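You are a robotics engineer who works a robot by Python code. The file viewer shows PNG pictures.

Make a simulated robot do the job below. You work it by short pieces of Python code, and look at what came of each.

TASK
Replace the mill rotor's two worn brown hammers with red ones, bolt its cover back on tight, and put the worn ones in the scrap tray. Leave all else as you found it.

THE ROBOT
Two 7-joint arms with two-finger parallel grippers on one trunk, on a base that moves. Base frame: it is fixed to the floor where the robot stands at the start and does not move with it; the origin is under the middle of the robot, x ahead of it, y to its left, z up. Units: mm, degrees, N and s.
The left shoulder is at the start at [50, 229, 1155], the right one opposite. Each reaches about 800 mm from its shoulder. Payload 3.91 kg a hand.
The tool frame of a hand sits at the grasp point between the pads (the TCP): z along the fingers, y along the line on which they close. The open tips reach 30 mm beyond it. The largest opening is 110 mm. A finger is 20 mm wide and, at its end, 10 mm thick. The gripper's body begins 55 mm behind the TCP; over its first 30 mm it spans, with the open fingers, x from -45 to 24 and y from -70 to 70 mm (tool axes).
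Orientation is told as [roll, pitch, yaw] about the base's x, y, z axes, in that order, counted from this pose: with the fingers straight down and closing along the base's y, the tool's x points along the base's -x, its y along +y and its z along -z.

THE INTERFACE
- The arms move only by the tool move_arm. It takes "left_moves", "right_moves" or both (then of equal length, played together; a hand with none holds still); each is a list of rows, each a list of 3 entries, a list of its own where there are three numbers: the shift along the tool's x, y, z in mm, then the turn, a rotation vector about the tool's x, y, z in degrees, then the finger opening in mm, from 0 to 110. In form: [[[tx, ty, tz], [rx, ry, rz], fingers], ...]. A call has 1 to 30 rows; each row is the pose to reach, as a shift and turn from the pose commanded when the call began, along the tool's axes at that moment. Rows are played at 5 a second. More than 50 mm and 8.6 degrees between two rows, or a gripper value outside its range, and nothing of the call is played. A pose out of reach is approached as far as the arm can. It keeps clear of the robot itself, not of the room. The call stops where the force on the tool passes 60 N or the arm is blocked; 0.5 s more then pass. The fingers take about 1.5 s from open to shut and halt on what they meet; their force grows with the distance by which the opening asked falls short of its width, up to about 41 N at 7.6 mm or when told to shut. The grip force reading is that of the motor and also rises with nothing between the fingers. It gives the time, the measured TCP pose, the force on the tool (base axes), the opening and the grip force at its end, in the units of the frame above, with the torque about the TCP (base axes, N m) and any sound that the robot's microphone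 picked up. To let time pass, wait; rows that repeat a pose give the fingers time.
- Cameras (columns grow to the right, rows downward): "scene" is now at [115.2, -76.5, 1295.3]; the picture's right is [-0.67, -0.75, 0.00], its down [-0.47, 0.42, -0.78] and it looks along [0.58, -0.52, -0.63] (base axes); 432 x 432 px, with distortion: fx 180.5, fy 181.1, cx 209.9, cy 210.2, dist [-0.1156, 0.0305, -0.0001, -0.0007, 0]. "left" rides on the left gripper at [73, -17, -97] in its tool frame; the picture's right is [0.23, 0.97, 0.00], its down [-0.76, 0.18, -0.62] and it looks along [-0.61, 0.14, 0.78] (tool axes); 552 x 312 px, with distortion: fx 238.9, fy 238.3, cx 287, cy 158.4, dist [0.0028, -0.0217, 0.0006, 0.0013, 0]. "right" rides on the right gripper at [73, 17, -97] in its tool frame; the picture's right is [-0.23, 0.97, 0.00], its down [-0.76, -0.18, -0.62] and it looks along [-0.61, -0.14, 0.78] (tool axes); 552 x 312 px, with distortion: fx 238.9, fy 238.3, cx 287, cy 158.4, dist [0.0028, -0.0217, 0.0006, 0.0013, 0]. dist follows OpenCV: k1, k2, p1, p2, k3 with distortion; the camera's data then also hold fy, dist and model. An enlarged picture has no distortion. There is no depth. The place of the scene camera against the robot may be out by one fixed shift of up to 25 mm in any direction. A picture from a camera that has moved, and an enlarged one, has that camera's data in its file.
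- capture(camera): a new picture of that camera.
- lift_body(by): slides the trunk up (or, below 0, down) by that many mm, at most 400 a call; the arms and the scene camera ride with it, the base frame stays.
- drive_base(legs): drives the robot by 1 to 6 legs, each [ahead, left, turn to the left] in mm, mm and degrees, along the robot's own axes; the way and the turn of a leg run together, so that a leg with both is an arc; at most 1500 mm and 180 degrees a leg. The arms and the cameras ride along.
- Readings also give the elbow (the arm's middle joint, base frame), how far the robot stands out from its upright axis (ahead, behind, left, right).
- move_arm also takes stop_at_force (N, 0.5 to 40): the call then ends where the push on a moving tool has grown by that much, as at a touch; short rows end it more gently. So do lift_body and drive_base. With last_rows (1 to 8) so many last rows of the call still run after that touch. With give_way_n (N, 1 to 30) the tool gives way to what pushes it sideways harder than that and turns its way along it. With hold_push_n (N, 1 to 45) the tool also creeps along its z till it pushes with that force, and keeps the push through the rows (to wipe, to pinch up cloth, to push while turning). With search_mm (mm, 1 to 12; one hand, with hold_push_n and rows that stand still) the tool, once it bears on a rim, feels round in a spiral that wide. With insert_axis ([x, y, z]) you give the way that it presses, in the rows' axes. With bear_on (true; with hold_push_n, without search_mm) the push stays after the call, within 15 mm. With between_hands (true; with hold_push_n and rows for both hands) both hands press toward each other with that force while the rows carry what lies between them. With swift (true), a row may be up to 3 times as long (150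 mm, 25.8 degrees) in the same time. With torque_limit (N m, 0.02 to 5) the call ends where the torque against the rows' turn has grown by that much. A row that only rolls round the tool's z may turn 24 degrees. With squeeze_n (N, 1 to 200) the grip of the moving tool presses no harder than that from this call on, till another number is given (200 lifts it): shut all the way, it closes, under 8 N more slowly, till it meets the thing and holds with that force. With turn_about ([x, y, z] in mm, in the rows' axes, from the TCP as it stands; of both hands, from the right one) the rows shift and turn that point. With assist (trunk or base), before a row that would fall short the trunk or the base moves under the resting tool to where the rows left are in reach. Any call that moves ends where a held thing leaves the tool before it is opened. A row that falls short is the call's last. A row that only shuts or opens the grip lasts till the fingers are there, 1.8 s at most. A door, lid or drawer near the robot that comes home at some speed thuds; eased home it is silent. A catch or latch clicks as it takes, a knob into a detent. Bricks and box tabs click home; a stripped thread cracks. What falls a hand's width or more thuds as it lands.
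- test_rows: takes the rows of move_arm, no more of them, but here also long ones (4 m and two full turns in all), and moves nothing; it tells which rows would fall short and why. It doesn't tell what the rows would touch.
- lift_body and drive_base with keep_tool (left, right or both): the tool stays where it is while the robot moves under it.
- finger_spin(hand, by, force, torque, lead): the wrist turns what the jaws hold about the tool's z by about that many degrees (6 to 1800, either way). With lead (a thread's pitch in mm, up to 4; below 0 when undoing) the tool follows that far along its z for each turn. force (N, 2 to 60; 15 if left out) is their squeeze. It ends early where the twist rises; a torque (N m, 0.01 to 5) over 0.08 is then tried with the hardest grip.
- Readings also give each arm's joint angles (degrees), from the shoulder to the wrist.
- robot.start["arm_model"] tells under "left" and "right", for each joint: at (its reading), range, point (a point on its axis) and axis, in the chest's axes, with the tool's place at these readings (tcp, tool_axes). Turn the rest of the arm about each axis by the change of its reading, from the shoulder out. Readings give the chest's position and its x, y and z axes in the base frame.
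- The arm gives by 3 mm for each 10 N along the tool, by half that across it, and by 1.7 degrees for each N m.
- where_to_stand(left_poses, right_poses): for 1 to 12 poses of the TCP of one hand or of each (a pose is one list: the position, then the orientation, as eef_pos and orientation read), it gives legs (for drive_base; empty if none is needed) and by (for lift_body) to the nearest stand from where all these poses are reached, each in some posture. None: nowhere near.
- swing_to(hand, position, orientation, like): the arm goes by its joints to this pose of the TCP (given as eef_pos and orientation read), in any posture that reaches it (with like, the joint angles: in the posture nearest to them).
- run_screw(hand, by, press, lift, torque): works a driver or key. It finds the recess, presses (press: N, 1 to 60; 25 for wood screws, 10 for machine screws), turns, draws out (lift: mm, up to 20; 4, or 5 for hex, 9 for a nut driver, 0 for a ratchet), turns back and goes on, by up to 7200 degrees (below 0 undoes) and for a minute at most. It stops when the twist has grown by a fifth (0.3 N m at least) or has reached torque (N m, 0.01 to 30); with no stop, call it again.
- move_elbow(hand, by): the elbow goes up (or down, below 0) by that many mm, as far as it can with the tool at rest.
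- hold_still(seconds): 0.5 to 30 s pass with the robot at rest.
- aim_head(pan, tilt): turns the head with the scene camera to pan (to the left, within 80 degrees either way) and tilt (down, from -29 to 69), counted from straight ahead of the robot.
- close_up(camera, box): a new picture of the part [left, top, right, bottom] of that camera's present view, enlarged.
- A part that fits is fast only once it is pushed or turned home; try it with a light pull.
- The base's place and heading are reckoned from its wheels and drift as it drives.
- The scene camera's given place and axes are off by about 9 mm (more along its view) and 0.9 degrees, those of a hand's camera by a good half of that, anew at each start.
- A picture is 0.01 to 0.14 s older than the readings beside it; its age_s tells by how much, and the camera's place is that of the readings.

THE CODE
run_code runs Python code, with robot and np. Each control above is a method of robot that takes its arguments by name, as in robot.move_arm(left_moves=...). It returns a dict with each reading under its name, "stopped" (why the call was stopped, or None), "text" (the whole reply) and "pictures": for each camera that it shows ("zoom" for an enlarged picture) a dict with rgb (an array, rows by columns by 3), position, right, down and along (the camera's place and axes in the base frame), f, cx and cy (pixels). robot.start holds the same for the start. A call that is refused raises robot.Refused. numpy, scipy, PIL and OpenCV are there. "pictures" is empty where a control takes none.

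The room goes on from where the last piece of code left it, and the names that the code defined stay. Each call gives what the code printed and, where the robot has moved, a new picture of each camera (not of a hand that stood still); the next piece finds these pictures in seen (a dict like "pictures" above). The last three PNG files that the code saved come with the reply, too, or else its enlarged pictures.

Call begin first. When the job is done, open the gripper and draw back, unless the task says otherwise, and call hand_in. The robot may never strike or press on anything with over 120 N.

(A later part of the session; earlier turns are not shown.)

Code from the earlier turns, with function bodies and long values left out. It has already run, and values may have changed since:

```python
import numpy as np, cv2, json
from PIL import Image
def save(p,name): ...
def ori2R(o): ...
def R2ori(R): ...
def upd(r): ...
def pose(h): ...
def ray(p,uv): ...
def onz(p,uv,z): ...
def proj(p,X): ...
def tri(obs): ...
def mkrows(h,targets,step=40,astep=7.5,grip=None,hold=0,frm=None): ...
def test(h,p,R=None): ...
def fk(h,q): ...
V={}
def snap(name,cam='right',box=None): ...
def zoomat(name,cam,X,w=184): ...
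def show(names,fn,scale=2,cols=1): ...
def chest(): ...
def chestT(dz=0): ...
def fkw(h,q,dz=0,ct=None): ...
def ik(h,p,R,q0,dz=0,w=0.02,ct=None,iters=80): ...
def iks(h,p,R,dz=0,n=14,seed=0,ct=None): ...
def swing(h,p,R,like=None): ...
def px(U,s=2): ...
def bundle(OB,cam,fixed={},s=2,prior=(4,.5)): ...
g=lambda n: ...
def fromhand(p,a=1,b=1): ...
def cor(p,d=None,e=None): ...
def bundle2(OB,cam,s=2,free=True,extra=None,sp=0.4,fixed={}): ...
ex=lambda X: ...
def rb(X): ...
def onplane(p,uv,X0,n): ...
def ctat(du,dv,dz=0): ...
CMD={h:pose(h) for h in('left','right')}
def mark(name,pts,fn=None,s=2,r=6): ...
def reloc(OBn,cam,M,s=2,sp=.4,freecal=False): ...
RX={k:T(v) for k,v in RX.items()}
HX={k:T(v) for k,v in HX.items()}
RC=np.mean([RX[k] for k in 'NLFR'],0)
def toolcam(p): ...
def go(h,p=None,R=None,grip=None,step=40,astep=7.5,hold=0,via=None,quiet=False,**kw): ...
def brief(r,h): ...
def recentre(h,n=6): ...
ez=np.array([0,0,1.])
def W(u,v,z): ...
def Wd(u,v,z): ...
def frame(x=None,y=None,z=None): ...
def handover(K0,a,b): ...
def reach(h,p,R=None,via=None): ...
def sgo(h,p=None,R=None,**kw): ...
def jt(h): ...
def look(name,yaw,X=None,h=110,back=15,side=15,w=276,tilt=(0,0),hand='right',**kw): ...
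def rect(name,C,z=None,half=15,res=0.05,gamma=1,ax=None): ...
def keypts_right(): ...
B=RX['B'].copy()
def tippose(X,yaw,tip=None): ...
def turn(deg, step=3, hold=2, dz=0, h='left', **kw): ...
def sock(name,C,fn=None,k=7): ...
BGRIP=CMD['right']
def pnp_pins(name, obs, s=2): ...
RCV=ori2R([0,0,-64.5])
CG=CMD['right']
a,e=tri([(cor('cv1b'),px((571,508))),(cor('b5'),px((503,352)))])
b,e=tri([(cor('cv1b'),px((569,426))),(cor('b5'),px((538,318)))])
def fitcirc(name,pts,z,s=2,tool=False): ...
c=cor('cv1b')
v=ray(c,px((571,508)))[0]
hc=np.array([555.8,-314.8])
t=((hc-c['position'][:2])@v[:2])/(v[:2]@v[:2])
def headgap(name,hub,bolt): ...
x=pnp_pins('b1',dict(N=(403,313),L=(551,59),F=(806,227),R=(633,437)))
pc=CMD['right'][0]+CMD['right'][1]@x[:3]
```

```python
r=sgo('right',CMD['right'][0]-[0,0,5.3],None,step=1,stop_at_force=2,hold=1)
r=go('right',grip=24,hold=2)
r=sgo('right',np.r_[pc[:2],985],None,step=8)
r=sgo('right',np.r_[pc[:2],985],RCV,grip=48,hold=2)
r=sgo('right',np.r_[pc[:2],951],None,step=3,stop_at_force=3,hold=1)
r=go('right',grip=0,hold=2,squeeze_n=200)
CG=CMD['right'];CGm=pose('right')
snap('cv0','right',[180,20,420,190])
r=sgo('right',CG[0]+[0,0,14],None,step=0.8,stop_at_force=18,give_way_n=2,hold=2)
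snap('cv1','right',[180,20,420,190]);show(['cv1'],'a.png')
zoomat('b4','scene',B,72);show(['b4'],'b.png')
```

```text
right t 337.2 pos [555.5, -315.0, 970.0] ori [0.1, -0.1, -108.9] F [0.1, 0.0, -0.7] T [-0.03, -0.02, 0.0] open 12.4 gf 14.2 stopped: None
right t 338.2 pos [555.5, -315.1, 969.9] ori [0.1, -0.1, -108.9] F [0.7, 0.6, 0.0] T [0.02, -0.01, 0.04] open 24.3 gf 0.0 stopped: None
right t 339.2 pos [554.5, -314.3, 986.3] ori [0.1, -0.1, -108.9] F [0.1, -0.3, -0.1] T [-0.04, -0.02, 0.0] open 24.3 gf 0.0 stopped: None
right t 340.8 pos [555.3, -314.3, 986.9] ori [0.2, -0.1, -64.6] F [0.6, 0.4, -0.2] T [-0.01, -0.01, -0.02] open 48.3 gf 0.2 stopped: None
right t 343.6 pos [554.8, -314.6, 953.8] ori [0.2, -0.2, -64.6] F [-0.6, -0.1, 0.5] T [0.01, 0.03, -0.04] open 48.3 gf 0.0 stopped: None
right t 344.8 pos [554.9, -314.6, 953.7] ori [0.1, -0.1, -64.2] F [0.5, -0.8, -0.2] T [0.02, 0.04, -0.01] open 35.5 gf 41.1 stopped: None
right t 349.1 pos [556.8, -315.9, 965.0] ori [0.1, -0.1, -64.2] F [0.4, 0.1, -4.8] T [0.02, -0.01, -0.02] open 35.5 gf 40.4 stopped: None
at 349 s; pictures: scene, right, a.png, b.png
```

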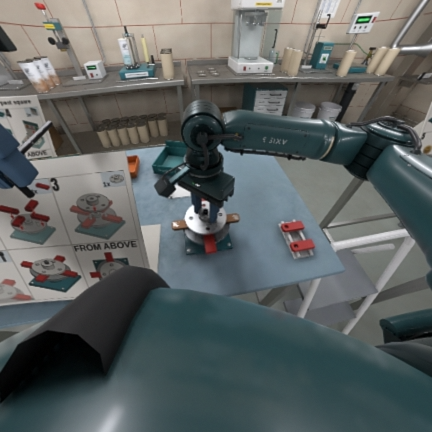

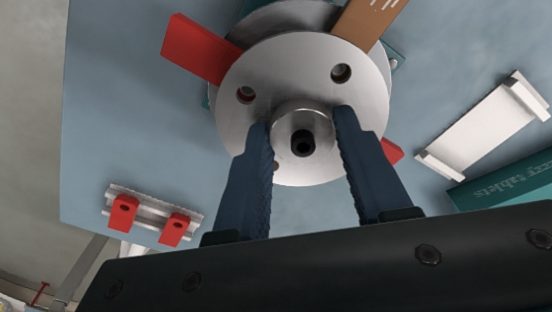

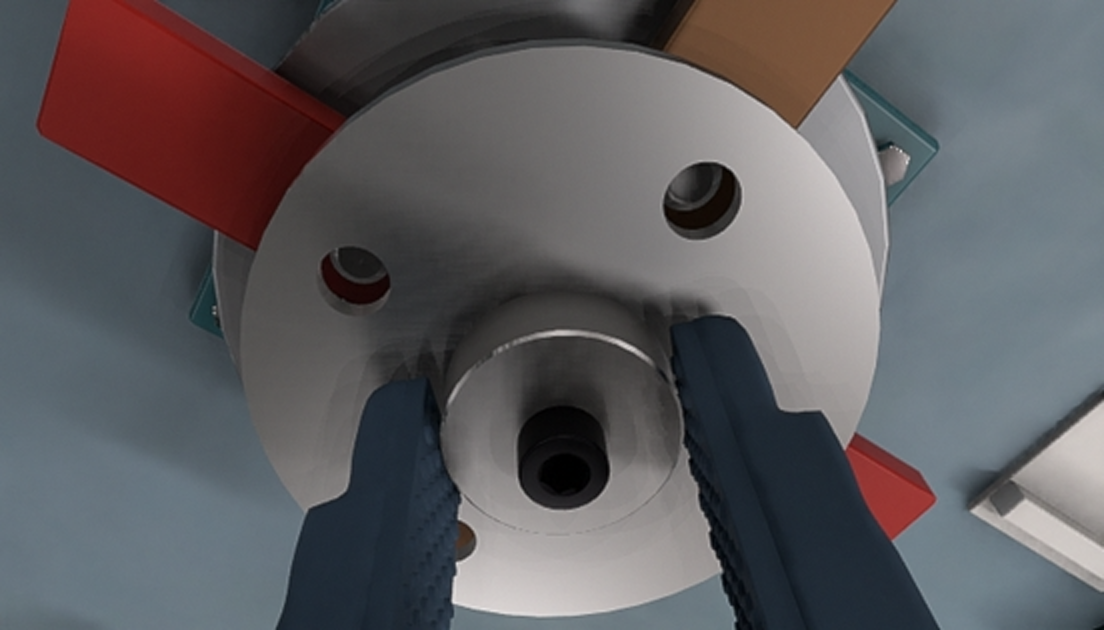

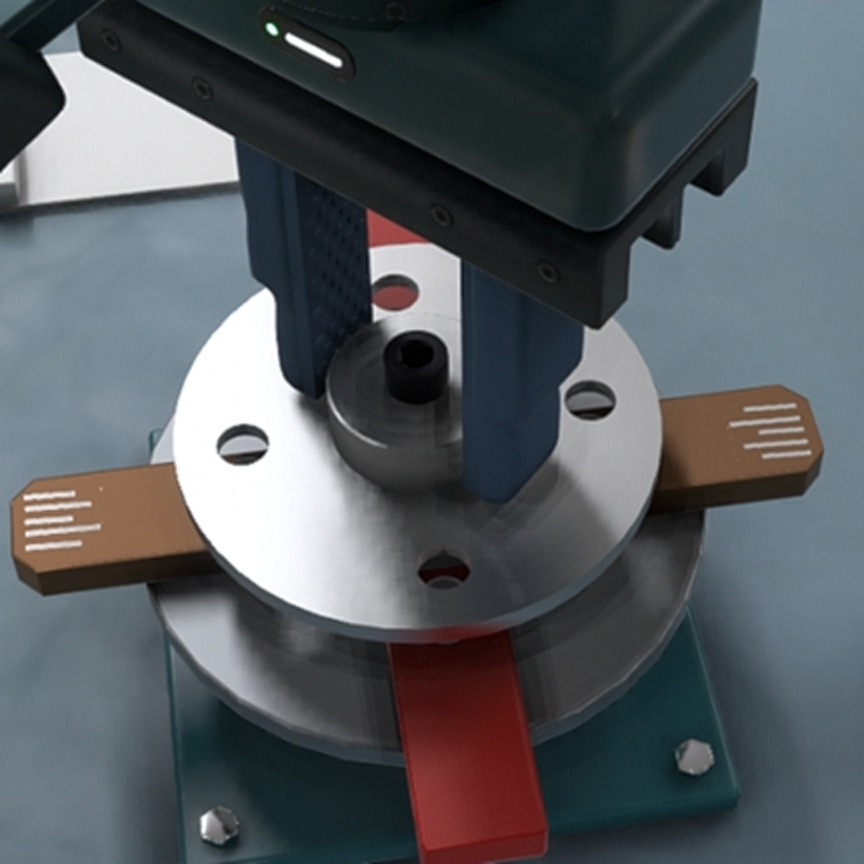

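```python
r=sgo('right',np.r_[CG[0][:2],1005],RCV,step=8,hold=2)
zoomat('b4','scene',B,72);show(['b4'],'a.png')
CP=W(500,-240,0)
r=sgo('right',np.r_[CP[:2],1005],None,step=20,hold=1)
r=sgo('right',np.r_[CP[:2],916],None,step=15,hold=2)
r=sgo('right',np.r_[CP[:2],888],None,step=1.2,stop_at_force=5)
zoomat('b5','scene',np.r_[CP[:2],870],72);show(['b5'],'b.png')
snap('cv3','right',[180,20,420,190]);show(['cv3'],'c.png')
```

```text
right t 350.8 pos [554.3, -314.6, 1005.5] ori [-0.1, 0.1, -64.5] F [-0.8, -0.8, -4.5] T [0.02, -0.01, -0.01] open 35.5 gf 41.0 stopped: None
right t 353.4 pos [598.2, -519.7, 1003.5] ori [0.0, 0.1, -64.5] F [0.3, -0.3, -3.9] T [-0.02, 0.01, -0.01] open 35.5 gf 40.8 stopped: None
right t 355.1 pos [598.4, -520.4, 915.3] ori [0.0, 0.1, -64.5] F [0.3, 0.1, -3.8] T [0.0, -0.02, 0.0] open 35.5 gf 41.0 stopped: None
right t 359.3 pos [598.5, -518.5, 896.9] ori [0.1, 0.1, -64.5] F [-1.1, 0.7, -1.7] T [-0.02, -0.08, 0.01] open 35.5 gf 41.5 stopped: touch
at 359 s; pictures: scene, right, a.png, b.png, c.png
```

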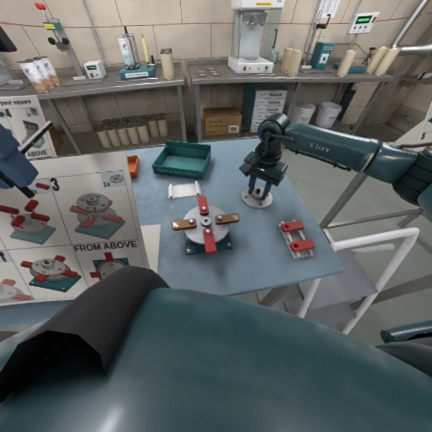

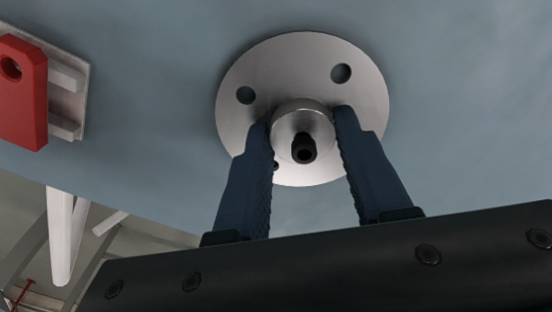

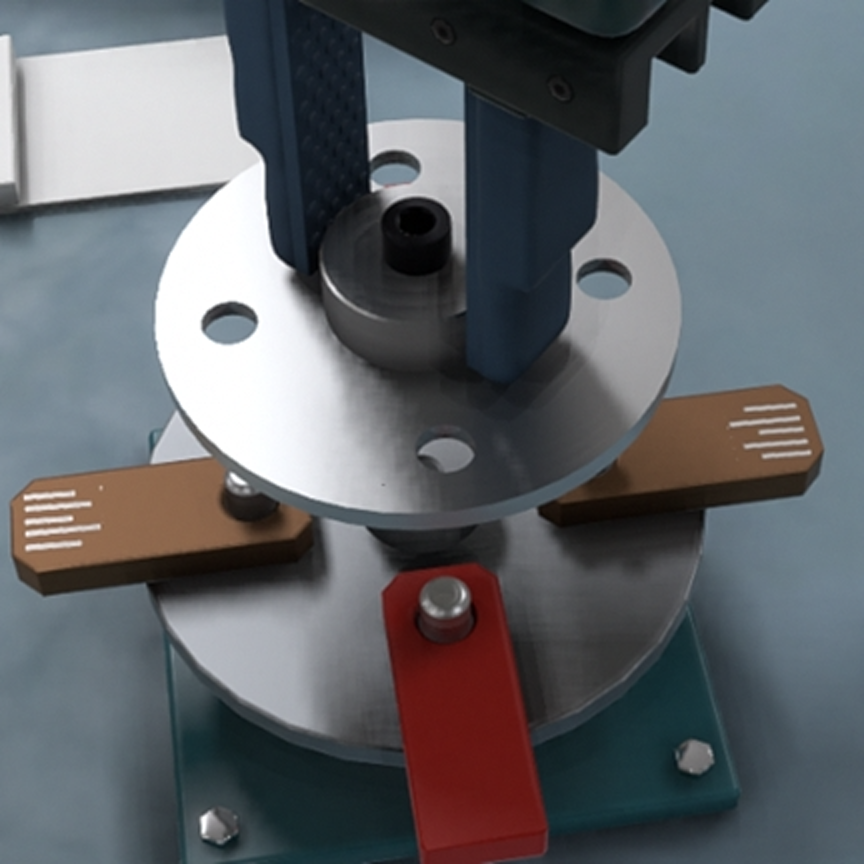

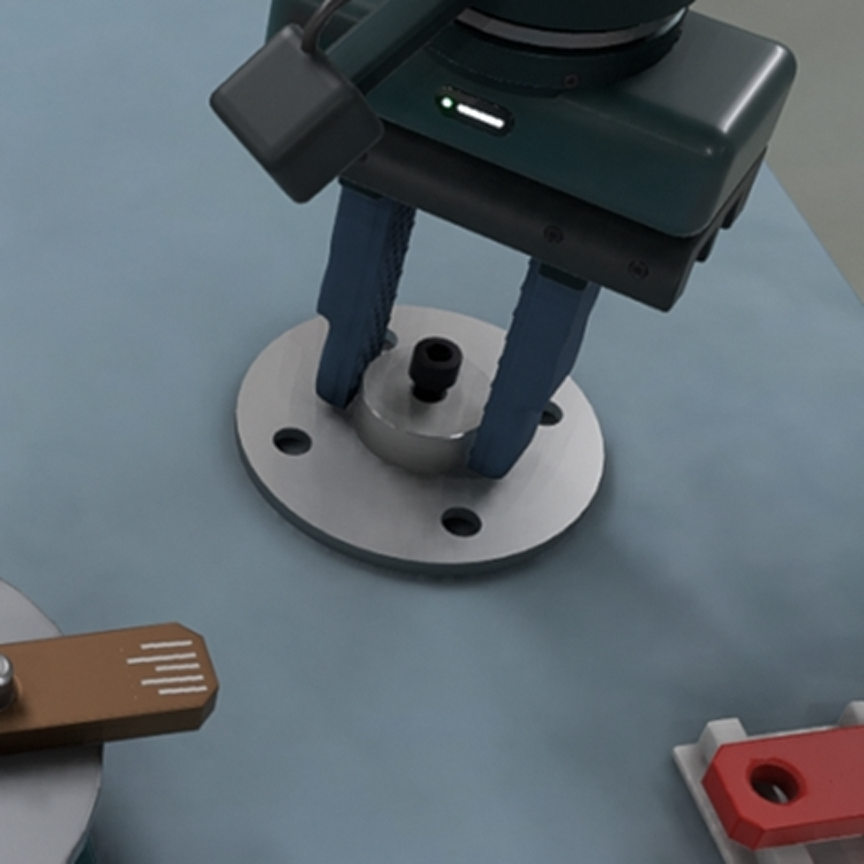

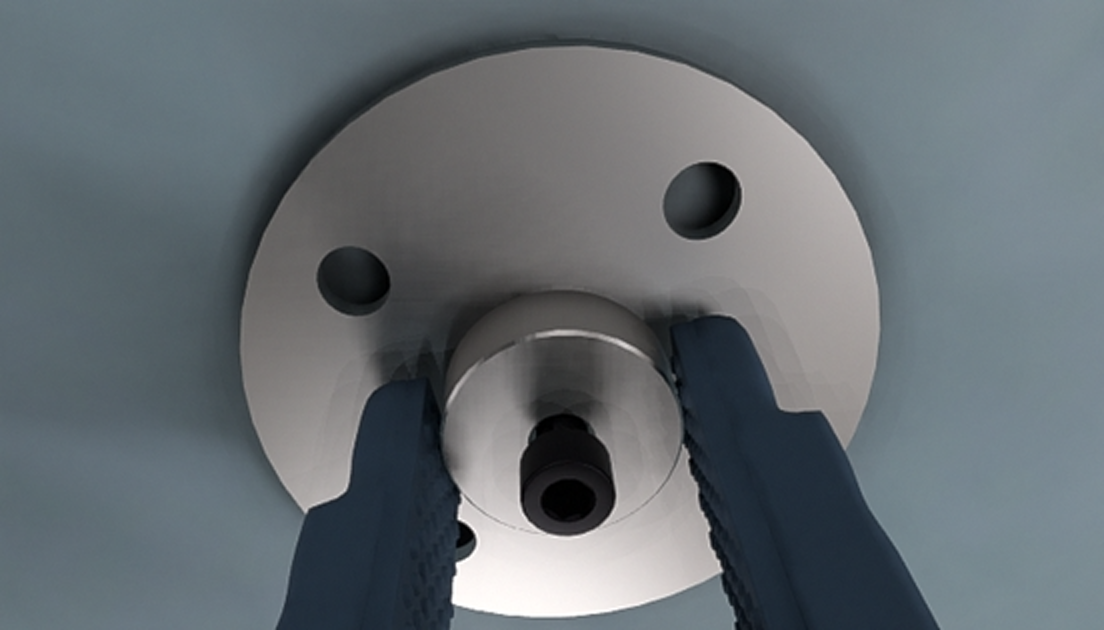

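```python
CPUT=CMD['right']
r=go('right',grip=50,hold=2)
r=sgo('right',CPUT[0]+[0,0,40],None,step=10)
r=sgo('right',np.r_[CP[:2],1030],None,grip=80)
look('o1',-109.5,X=RC,h=110,back=0,side=10,w=360)
look('o2',-19,X=RC,h=110,back=10,side=15,w=360)
for n,f in zip(('o1','o2'),'ab'): mark(n,[RX[k] for k in 'NLFR'],f+'.png')
Image.fromarray(rect('o1',RC,z=915.5,half=100,res=0.2)).save('c.png')
```

```text
right t 360.3 pos [598.5, -518.6, 896.8] ori [0.1, 0.1, -64.5] F [0.3, 0.4, -0.3] T [0.02, -0.01, 0.04] open 49.7 gf 0.1 stopped: None
right t 361.5 pos [598.2, -520.6, 938.1] ori [0.1, 0.1, -64.5] F [-0.8, -0.5, -0.1] T [-0.02, 0.01, 0.03] open 49.7 gf 0.0 stopped: None
right t 362.6 pos [598.8, -520.8, 1030.8] ori [0.1, 0.1, -64.5] F [-0.7, 0.0, 0.5] T [0.01, -0.01, 0.01] open 79.6 gf 0.1 stopped: None
right t 364.4 pos [545.3, -310.1, 1034.1] ori [-0.1, -0.3, -109.9] F [0.4, -0.2, 0.6] T [0.03, -0.01, 0.04] open 79.6 gf 0.1 stopped: None
right t 367.5 pos [541.5, -324.5, 1034.8] ori [-0.2, 0.2, -19.1] F [0.6, 1.9, 0.1] T [-0.05, -0.01, 0.03] open 79.6 gf 0.1 stopped: None
at 368 s; pictures: scene, right, a.png, b.png, c.png
```

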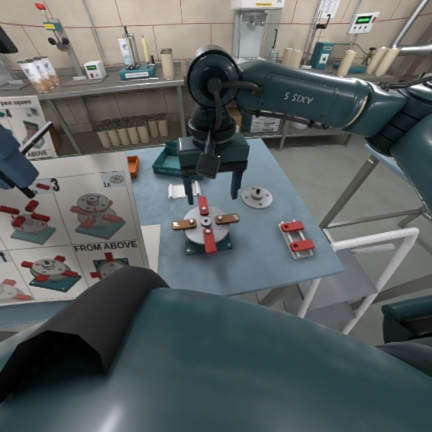

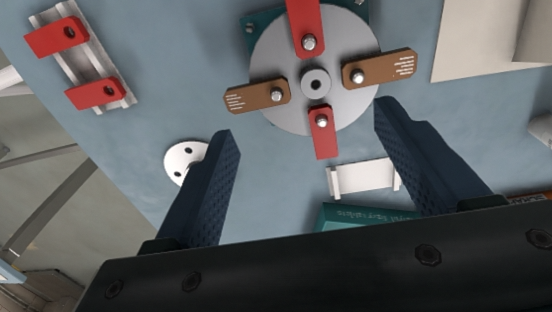

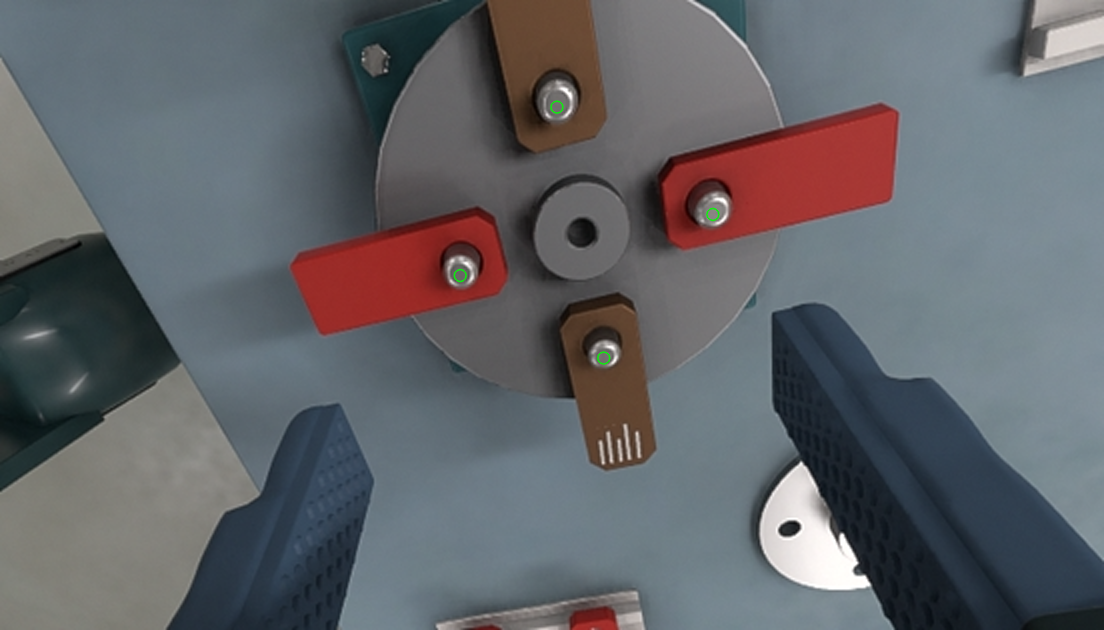

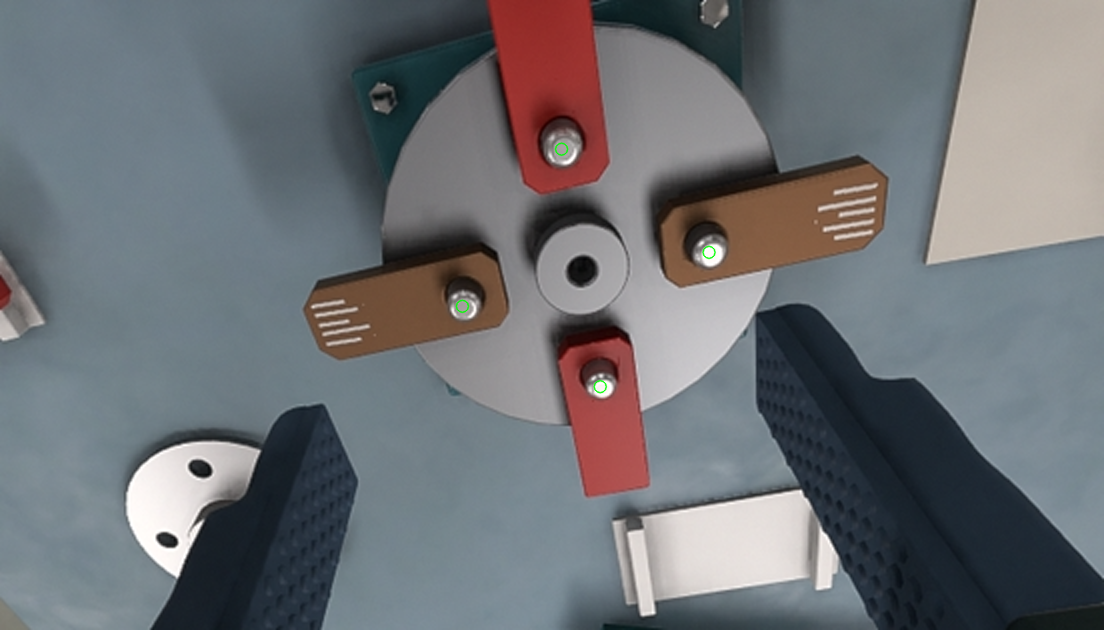

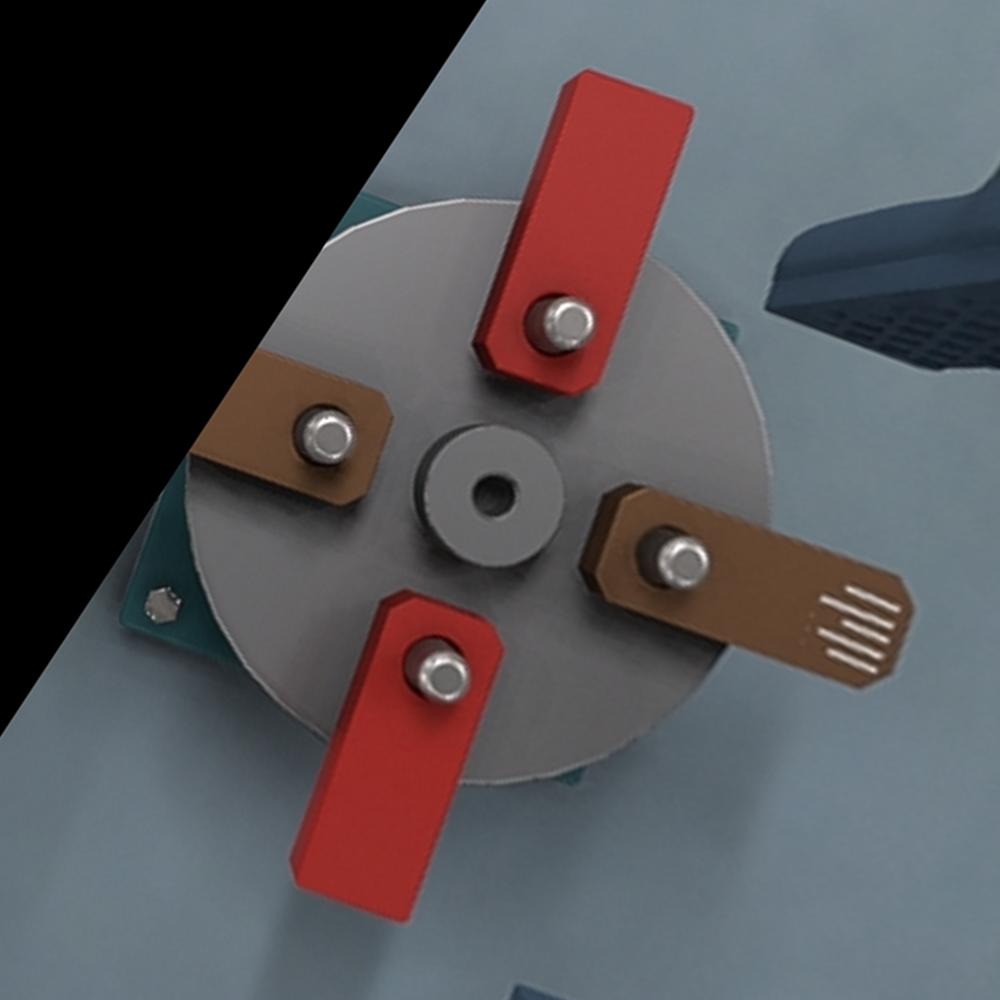

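```python
OO={'o1':dict(Fc=(892,201),Nc=(323,335),Rc=(608,470),hub=(582,232),Ni=(505,272),Li=(535,153)),
    'o2':dict(Fc=(586,496),Rc=(305,311),hub=(582,270),Ni=(540,193),Li=(660,215))}
for k in ('Fc','Rc','hub'): print(k,tri([(cor(v),px(OO[v][k])) for v in OO]))
x1=pnp_pins('o1',dict(N=(461,272),L=(557,103),F=(713,211),R=(604,354)))
x2=pnp_pins('o2',dict(N=(563,149),L=(709,251),F=(600,385),R=(464,306)))
dirs={k:(RX[k]-RC)*[1,1,0]/np.linalg.norm((RX[k]-RC)[:2]) for k in 'NLFR'}
for k in 'LR':
    R=frame(x=-dirs[k],z=-ez);p=RX[k]+dirs[k]*20;p[2]=938
    print(k,rb(p),R2ori(R))
    for o in iks('right',p,R,n=10): print('  ',o[0].round(0),round(o[1]),rb(o[2]).round(0))
R=frame(x=-dirs['L'],z=-ez)
print(reach('right',RX['L']+dirs['L']*20+[0,0,16],R,via=[(RC+[0,0,100],ori2R([0,0,-150])),(RC+[0,0,100],R)]))
```

```text
Fc (array([ 634.7 , -355.1 ,  913.08]), [0.32, 0.32])
Rc (array([ 521.12, -394.16,  914.03]), [0.26, 0.26])
hub (array([ 556.48, -314.32,  913.07]), [0.03, 0.03])
pnp [  0.03  11.76 112.82   0.04] rms 0.1293996655474899 -> world [ 555.98 -314.57  921.26]
pnp [-11.93  14.54 113.27   0.02] rms 0.23717537464828992 -> world [ 557.03 -314.91  921.44]
L [392.2   -1.54 938.  ] [ 0.    0.   70.51]
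   [ 92.  16. -99. 102.  90. -81.  -3.] 34 [ 353. -296. 1173.]
   [ 77.  16. -83. 102.  78. -96.  -5.] 19 [ 345. -297. 1099.]
R [ 390.89 -114.43  938.  ] [   0.      0.   -109.65]
   [  92.   37. -100.  115.  -92.   82.  -11.] 29 [ 309. -400. 1172.]
   [ 85.  37. -91. 115.  84. -88. 168.] 4 [ 307. -403. 1141.]
(False, 'right hand would fall short: row 10, 11, 12, 13, 14, 15, 16 (row 10: joint 7 at its end (1 is at the shoulder); short by 1.0 mm and 93.0 degrees; another posture of the arm reaches the last pose; with assist the robot looks for a place from which the rows are in reach)')
at 368 s; pictures: scene
```

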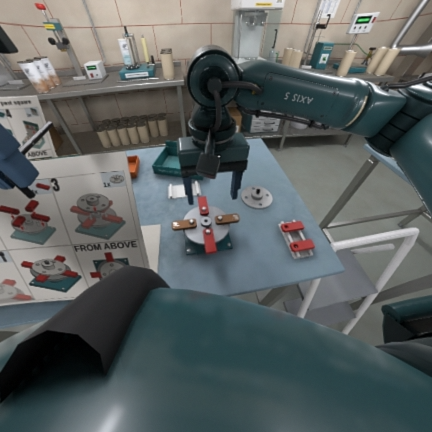

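```python
recentre('right',5)
RR=frame(x=-dirs['R'],z=-ez);PR=RX['R']+dirs['R']*20
r=sgo('right',np.r_[PR[:2],990],RR,grip=36,hold=1)
r=sgo('right',np.r_[PR[:2],960],RR,step=10,hold=2)
HB=[190,40,420,170]
snap('w0','right',HB);mark('w0',[RX[k] for k in 'NLFR'],'a.png')
r=sgo('right',np.r_[PR[:2],943],RR,step=5)
r=sgo('right',np.r_[PR[:2],929],RR,step=1,stop_at_force=3)
print('disc top',CMD['right'][0][2]-30)
r=sgo('right',CMD['right'][0]+[0,0,1.5],RR,hold=1)
snap('w1','right',HB);mark('w1',[RX[k] for k in 'NLFR'],'b.png');
```

```text
offset right [-0.97  1.27  1.33  0.01  0.06 -0.1 ] from 5 sd [0.64 0.77 0.97 0.16 0.13 0.15]
right t 370.5 pos [536.6, -368.5, 989.2] ori [-0.2, 0.1, -110.0] F [0.1, 0.4, -0.5] T [-0.01, 0.0, -0.02] open 36.2 gf 0.0 stopped: None
right t 371.6 pos [536.6, -366.4, 960.8] ori [-0.1, 0.1, -109.7] F [-0.5, 0.1, 0.0] T [0.0, -0.01, -0.01] open 36.2 gf 0.1 stopped: None
right t 372.7 pos [536.2, -366.6, 943.2] ori [-0.1, 0.0, -109.7] F [-0.4, -0.3, 0.7] T [0.02, 0.02, -0.01] open 36.2 gf 0.0 stopped: None
right t 375.1 pos [536.4, -366.3, 936.5] ori [-0.1, 0.1, -109.7] F [-0.4, 0.8, -0.3] T [0.0, -0.02, 0.0] open 36.2 gf 0.1 stopped: touch
disc top 906.5
right t 375.5 pos [536.1, -366.7, 937.6] ori [-0.1, 0.1, -109.7] F [-0.1, 0.4, 0.3] T [0.02, 0.0, 0.01] open 36.2 gf 0.1 stopped: None
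at 376 s; pictures: scene, right, a.png, b.png
```

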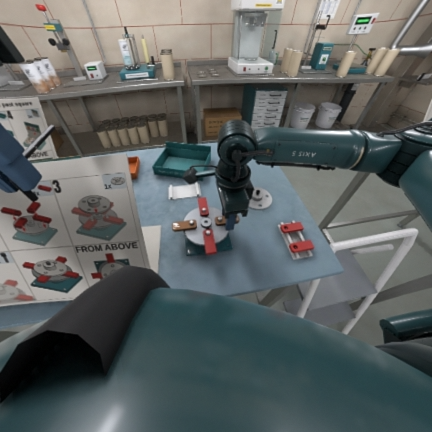

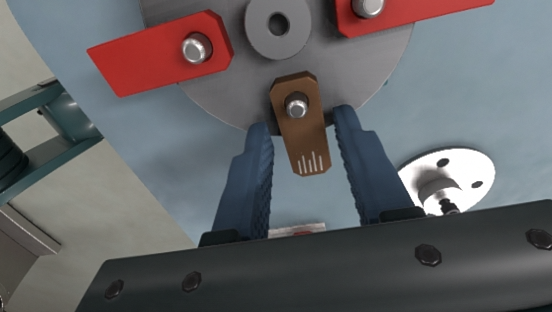

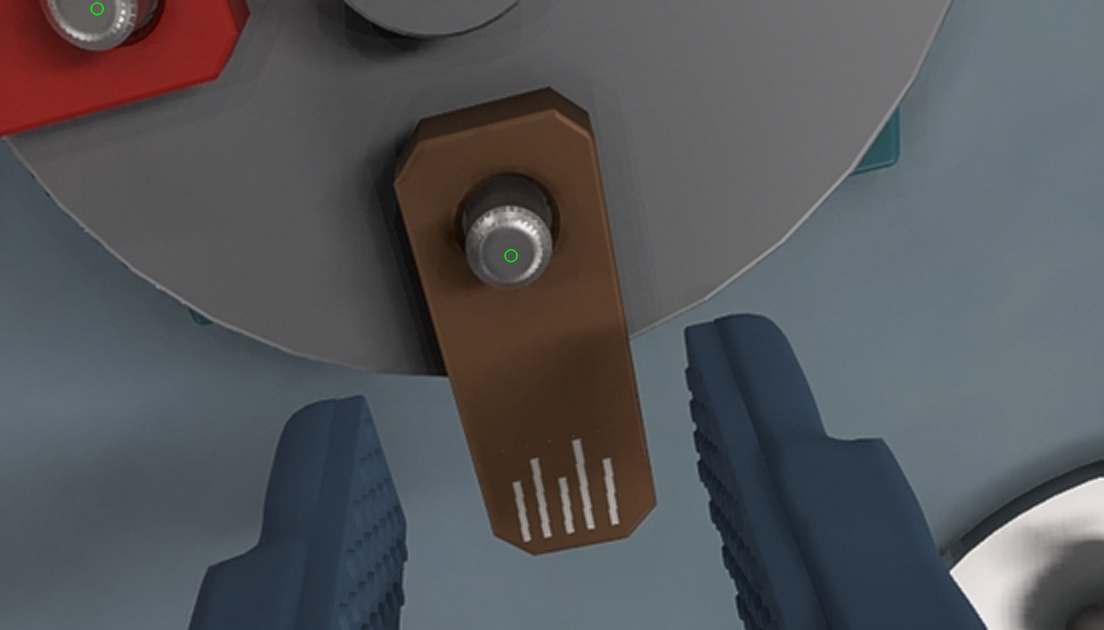

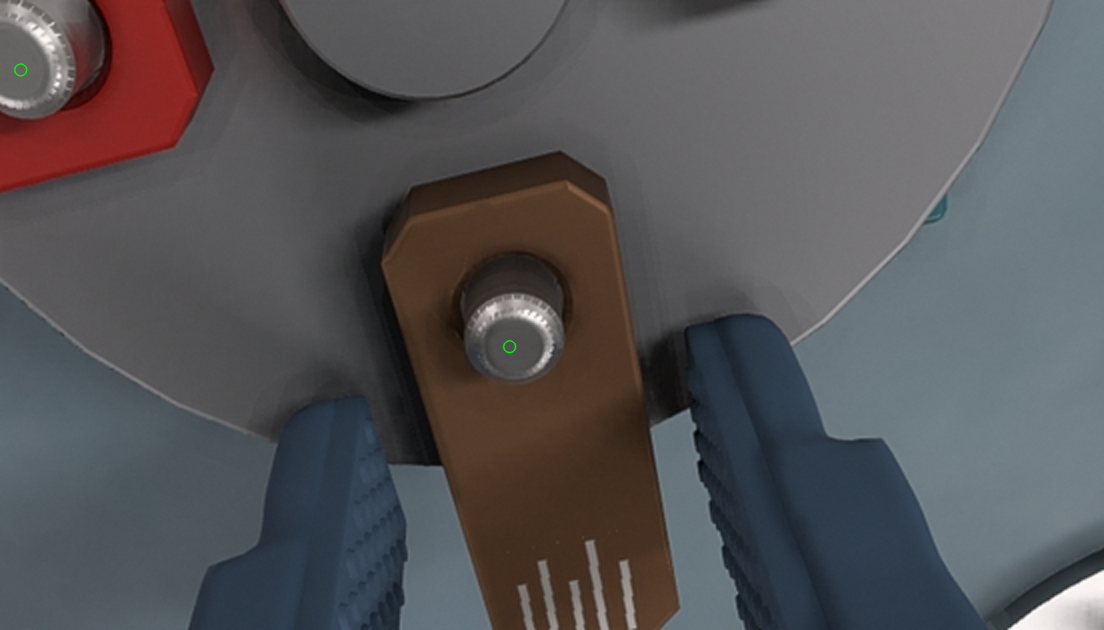

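```python
r=go('right',grip=0,hold=2,squeeze_n=200)
HG_R=CMD['right']
snap('wR_seated','right',HB)
r=sgo('right',HG_R[0]+[0,0,22],None,step=1,stop_at_force=15,give_way_n=2,hold=2)
snap('wR_up','right',HB);show(['wR_seated'],'a.png');show(['wR_up'],'b.png')
assert not r['stopped']
r=sgo('right',np.r_[HG_R[0][:2],990],RR,step=10)
T1=W(275,-170,0)
r=sgo('right',np.r_[T1[:2],990],RR,step=25)
r=sgo('right',np.r_[T1[:2],905],RR,step=20,hold=1)
r=sgo('right',np.r_[T1[:2],884],RR,step=1.2,stop_at_force=3)
WP1=CMD['right'];snap('wR_tab','right',HB);show(['wR_tab'],'c.png')
```

```text
right t 376.7 pos [536.3, -368.5, 937.5] ori [-0.1, 0.1, -109.7] F [1.1, -0.3, 0.1] T [0.02, 0.03, -0.01] open 23.4 gf 41.2 stopped: None
right t 381.7 pos [537.2, -367.4, 960.7] ori [-0.1, 0.1, -109.7] F [0.3, 0.4, -2.3] T [0.01, 0.01, 0.0] open 23.4 gf 40.6 stopped: None
right t 382.7 pos [536.9, -367.1, 989.1] ori [-0.2, 0.1, -109.7] F [-0.4, -0.6, -0.4] T [0.02, 0.0, -0.02] open 23.4 gf 41.2 stopped: None
right t 384.3 pos [408.7, -382.0, 989.2] ori [-0.1, 0.1, -109.7] F [0.8, 0.3, -1.3] T [-0.03, 0.02, -0.02] open 23.4 gf 41.1 stopped: None
right t 385.6 pos [409.4, -383.1, 902.3] ori [-0.2, 0.1, -109.7] F [-0.6, 0.3, -0.7] T [0.03, 0.01, -0.01] open 23.4 gf 41.3 stopped: None
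right t 388.8 pos [408.5, -382.2, 890.3] ori [-0.1, 0.1, -109.7] F [-0.7, 0.2, 0.4] T [0.03, 0.0, -0.02] open 23.4 gf 41.2 stopped: touch
at 389 s; pictures: scene, right, a.png, b.png, c.png
```

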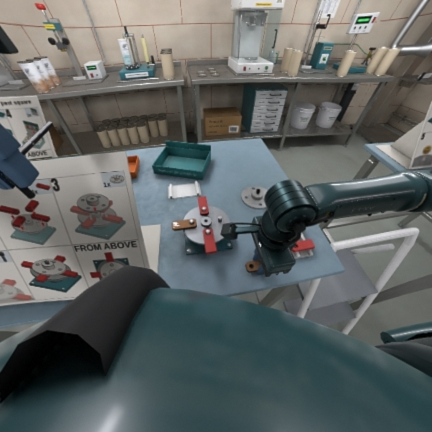

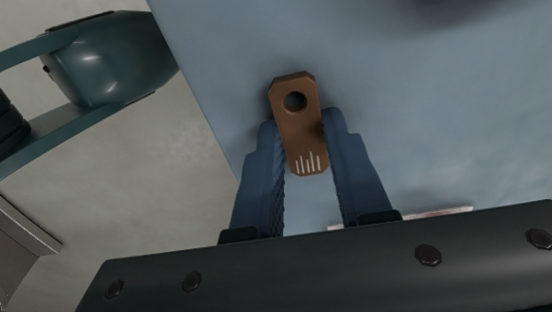

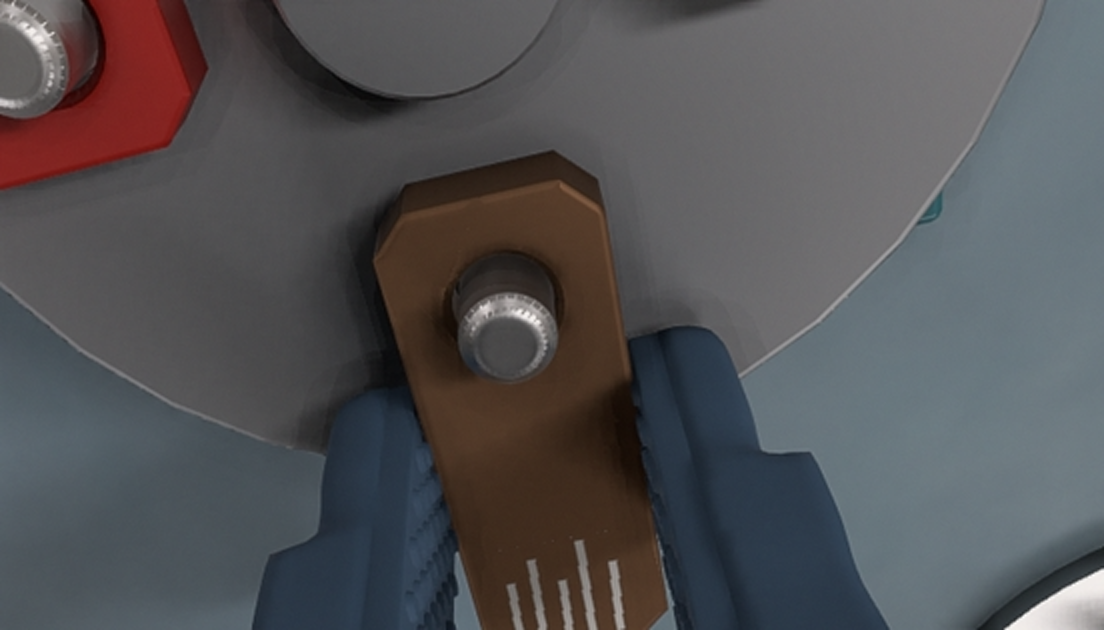

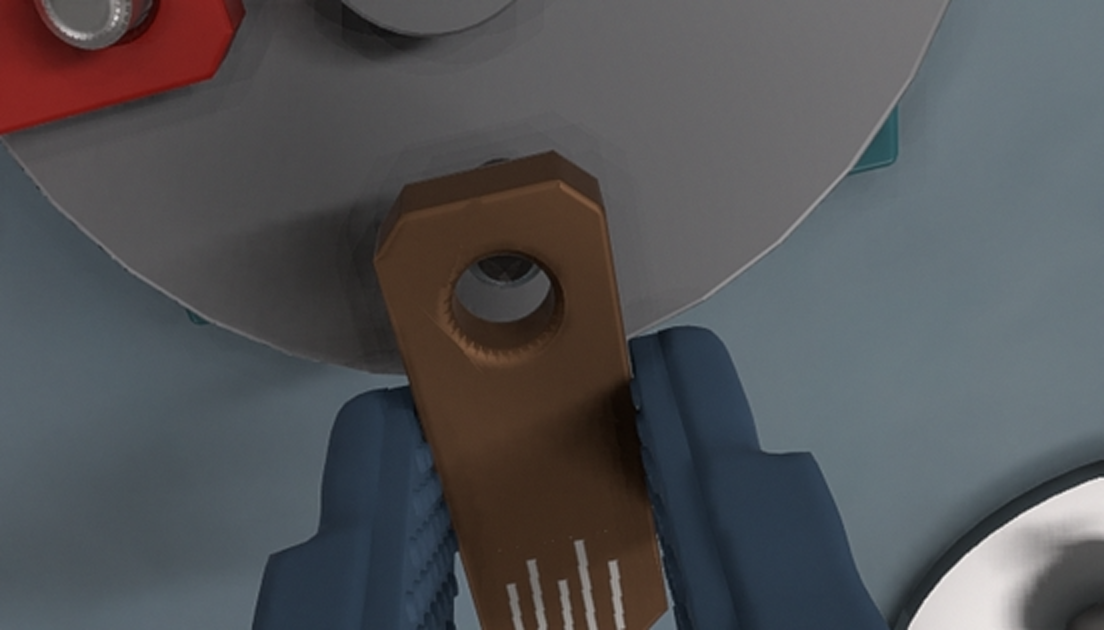

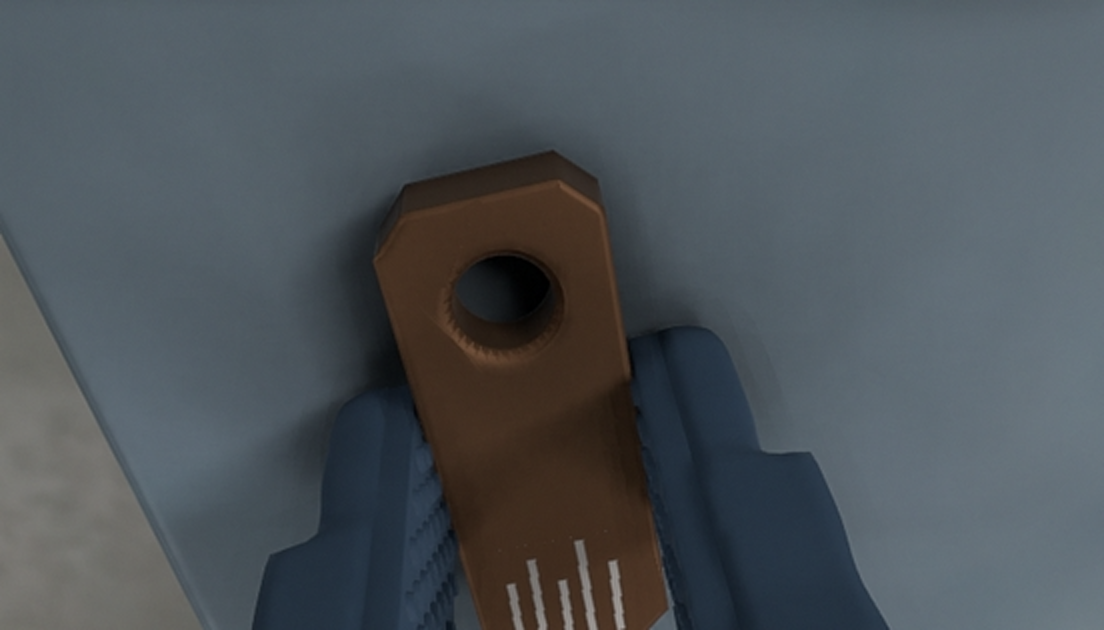

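```python
r=go('right',grip=36,hold=2)
r=sgo('right',CMD['right'][0]+[0,0,55],None,step=15)
def hpose(n):
    e=(HX[n+'n']+HX[n+'f'])/2-HX[n+'h'];e[2]=0;e/=np.linalg.norm(e);return HX[n+'h']+e*20,frame(x=-e,z=-ez)
PA,RA=hpose('A')
r=sgo('right',np.r_[PA[:2],945],RA,step=25,hold=1);jt('right')
r=sgo('right',np.r_[PA[:2],926],RA,step=10,hold=2)
snap('w0','right',HB);mark('w0',[HX['Ah'],HX['An'],HX['Af']],'a.png');
print('hole in tool (worn, held)',onz(toolcam('wR_up'),px((503,309)),23.5))
```

```text
right t 389.7 pos [408.5, -382.2, 890.3] ori [-0.1, 0.1, -109.7] F [-0.1, 0.1, -0.3] T [-0.04, 0.04, -0.05] open 36.5 gf 0.0 stopped: None
right t 390.9 pos [408.9, -383.0, 945.2] ori [-0.1, 0.1, -109.7] F [-0.3, 0.0, -0.5] T [-0.03, 0.01, 0.01] open 36.5 gf 0.0 stopped: None
right t 392.4 pos [390.1, -506.5, 946.0] ori [-0.2, 0.2, -109.7] F [0.5, 0.4, 0.9] T [-0.01, 0.0, -0.02] open 36.5 gf 0.0 stopped: None
right joints [77.5, 81.0, -84.0, 137.4, -95.8, 87.1, -32.9] elbow [ 116. -531. 1150.] chest z 1165.8
right t 393.3 pos [391.6, -507.4, 927.4] ori [-0.2, 0.1, -109.7] F [0.2, 0.0, -0.1] T [-0.06, 0.01, 0.01] open 36.5 gf 0.1 stopped: None
hole in tool (worn, held) [19.52 -0.12 23.5 ]
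at 393 s; pictures: scene, right, a.png
```

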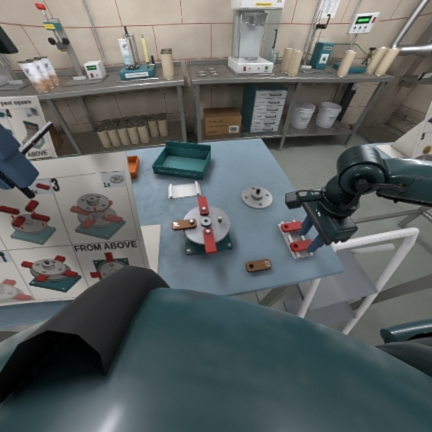

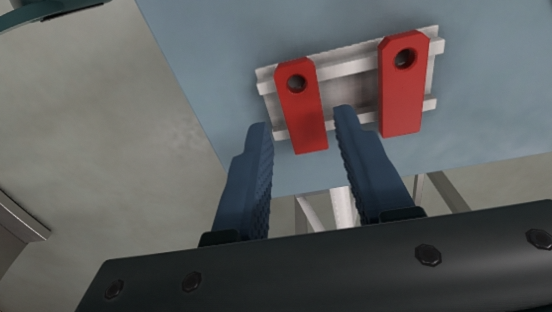

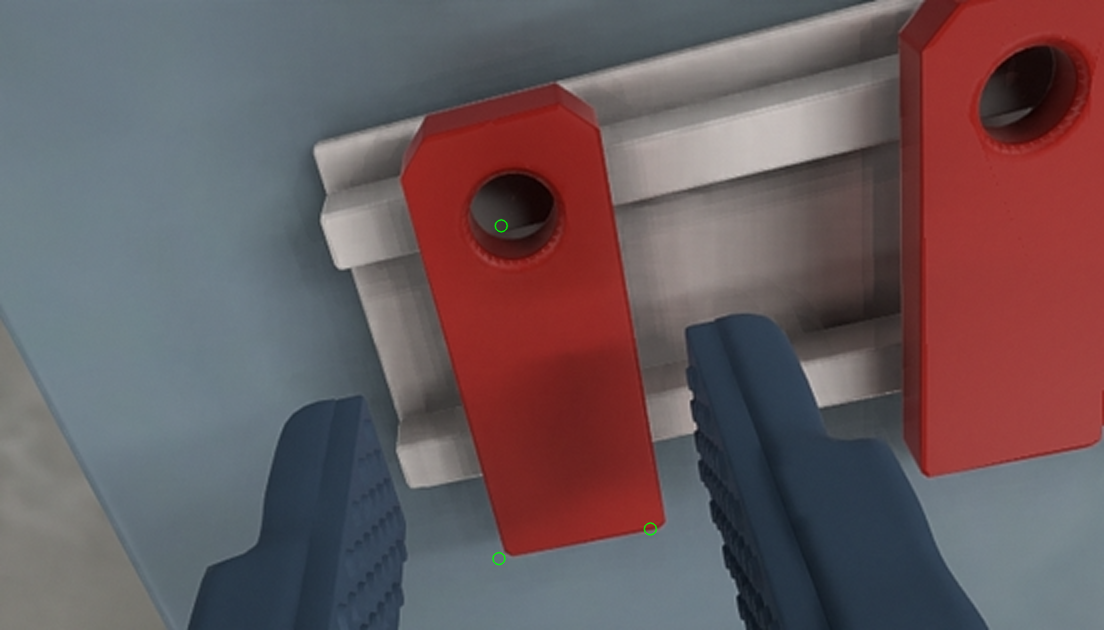

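```python
tc=toolcam('w0');zt=47.3
h=onz(tc,px((513,218)),zt);E=onz(tc,px([(401,178),(509,555),(597,130),(665,523)]),zt);print(h,E)
print(onz(toolcam('wR_up'),px([(374,262),(481,628),(604,210),(667,608)]),23.5))
d=np.array([h[0]-19.5,E[:,1].mean(),0]);p=CMD['right'][0]+CMD['right'][1]@d
r=sgo('right',np.r_[p[:2],912],RA,step=5)
r=sgo('right',np.r_[p[:2],902.8],RA,step=1.5,stop_at_force=3,hold=1)
r=go('right',grip=0,hold=2)
snap('rA','right',HB)
r=sgo('right',CMD['right'][0]+[0,0,20],None,step=4,hold=1)
snap('rA','right',HB);show(['rA'],'a.png')
```

```text
[20.06  1.83 47.3 ] [[ 28.12 -10.39  47.3 ]
 [-31.39  -9.82  47.3 ]
 [ 28.19  13.76  47.3 ]
 [-30.93  14.17  47.3 ]]
[[ 27.93 -12.24  23.5 ]
 [-24.6  -12.83  23.5 ]
 [ 27.8   12.31  23.5 ]
 [-26.89  11.75  23.5 ]]
right t 394.2 pos [393.8, -507.3, 912.5] ori [-0.2, 0.1, -109.8] F [0.0, -0.6, -0.1] T [0.06, -0.02, 0.03] open 36.5 gf 0.0 stopped: None
right t 396.0 pos [393.6, -507.1, 903.4] ori [-0.2, 0.1, -109.7] F [-0.6, 0.2, 0.3] T [0.02, -0.02, -0.01] open 36.5 gf 0.1 stopped: None
right t 397.2 pos [393.4, -506.9, 903.4] ori [0.3, 0.0, -109.7] F [0.3, -0.2, 0.1] T [0.0, 0.0, 0.0] open 23.2 gf 41.0 stopped: None
right t 398.5 pos [393.5, -506.1, 923.8] ori [0.3, 0.0, -109.7] F [-0.6, 0.7, -0.2] T [0.0, 0.0, 0.01] open 23.2 gf 40.6 stopped: None
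at 399 s; pictures: scene, right, a.png
```

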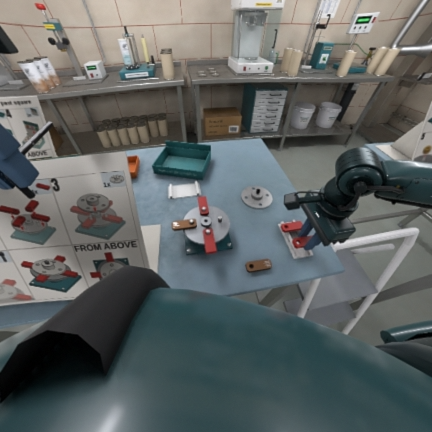

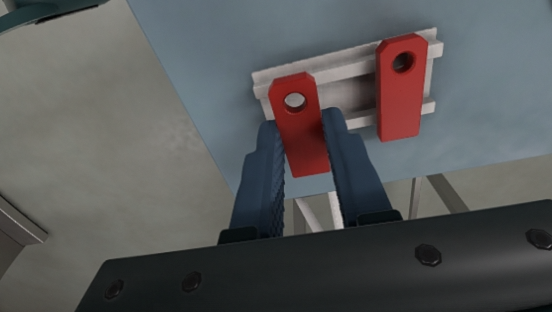

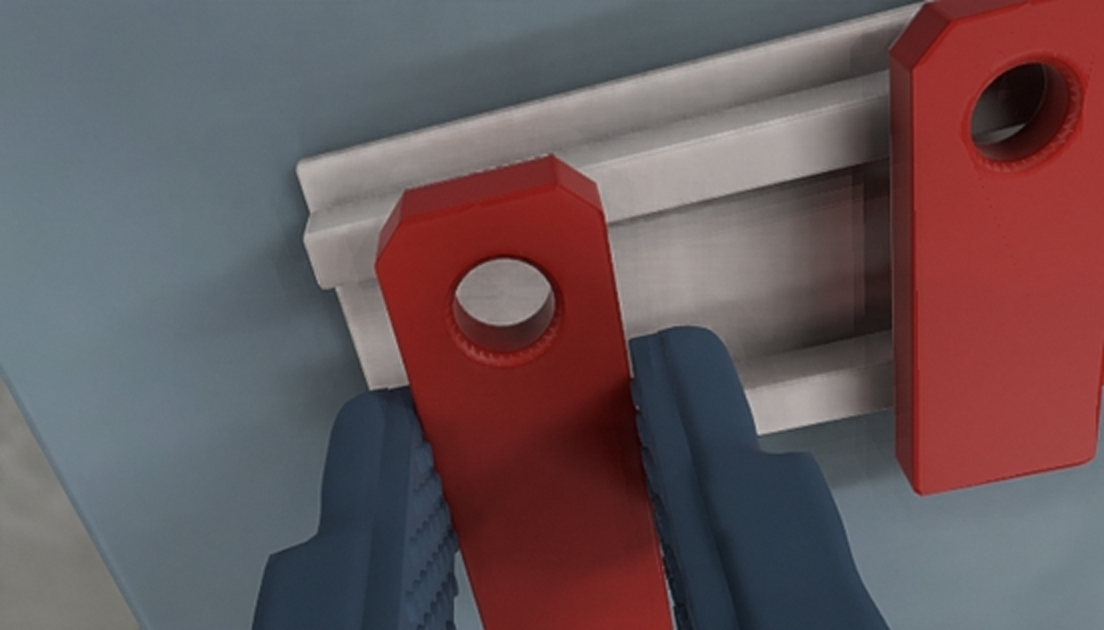

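```python
r=sgo('right',np.r_[CMD['right'][0][:2],990],None,step=20)
r=sgo('right',np.r_[HG_R[0][:2],990],RR,step=25,hold=1)
r=sgo('right',HG_R[0]+[0,0,22],RR,step=8,hold=3)
snap('i0','right',HB)
def blend(a,b,fn,s=2):
    A=cv2.cvtColor(V[a]['rgb'],cv2.COLOR_RGB2GRAY);Bb=cv2.cvtColor(V[b]['rgb'],cv2.COLOR_RGB2GRAY)
    Image.fromarray(cv2.resize(np.dstack([A,Bb,Bb]),None,fx=s,fy=s,interpolation=cv2.INTER_CUBIC)).save(fn)
show(['i0'],'a.png');blend('i0','wR_up','b.png')
```

```text
right t 399.7 pos [393.6, -507.6, 991.6] ori [0.3, 0.0, -109.7] F [0.5, 0.4, -0.7] T [-0.01, 0.0, 0.01] open 23.2 gf 41.4 stopped: None
right t 401.9 pos [536.5, -367.3, 991.7] ori [0.1, -0.2, -109.6] F [0.2, 0.4, -1.1] T [-0.01, -0.02, 0.01] open 23.2 gf 41.3 stopped: None
right t 403.3 pos [536.0, -367.5, 960.9] ori [0.1, -0.3, -109.6] F [0.2, 0.1, -1.2] T [0.01, 0.0, -0.01] open 23.2 gf 40.6 stopped: None
at 403 s; pictures: scene, right, a.png, b.png
```

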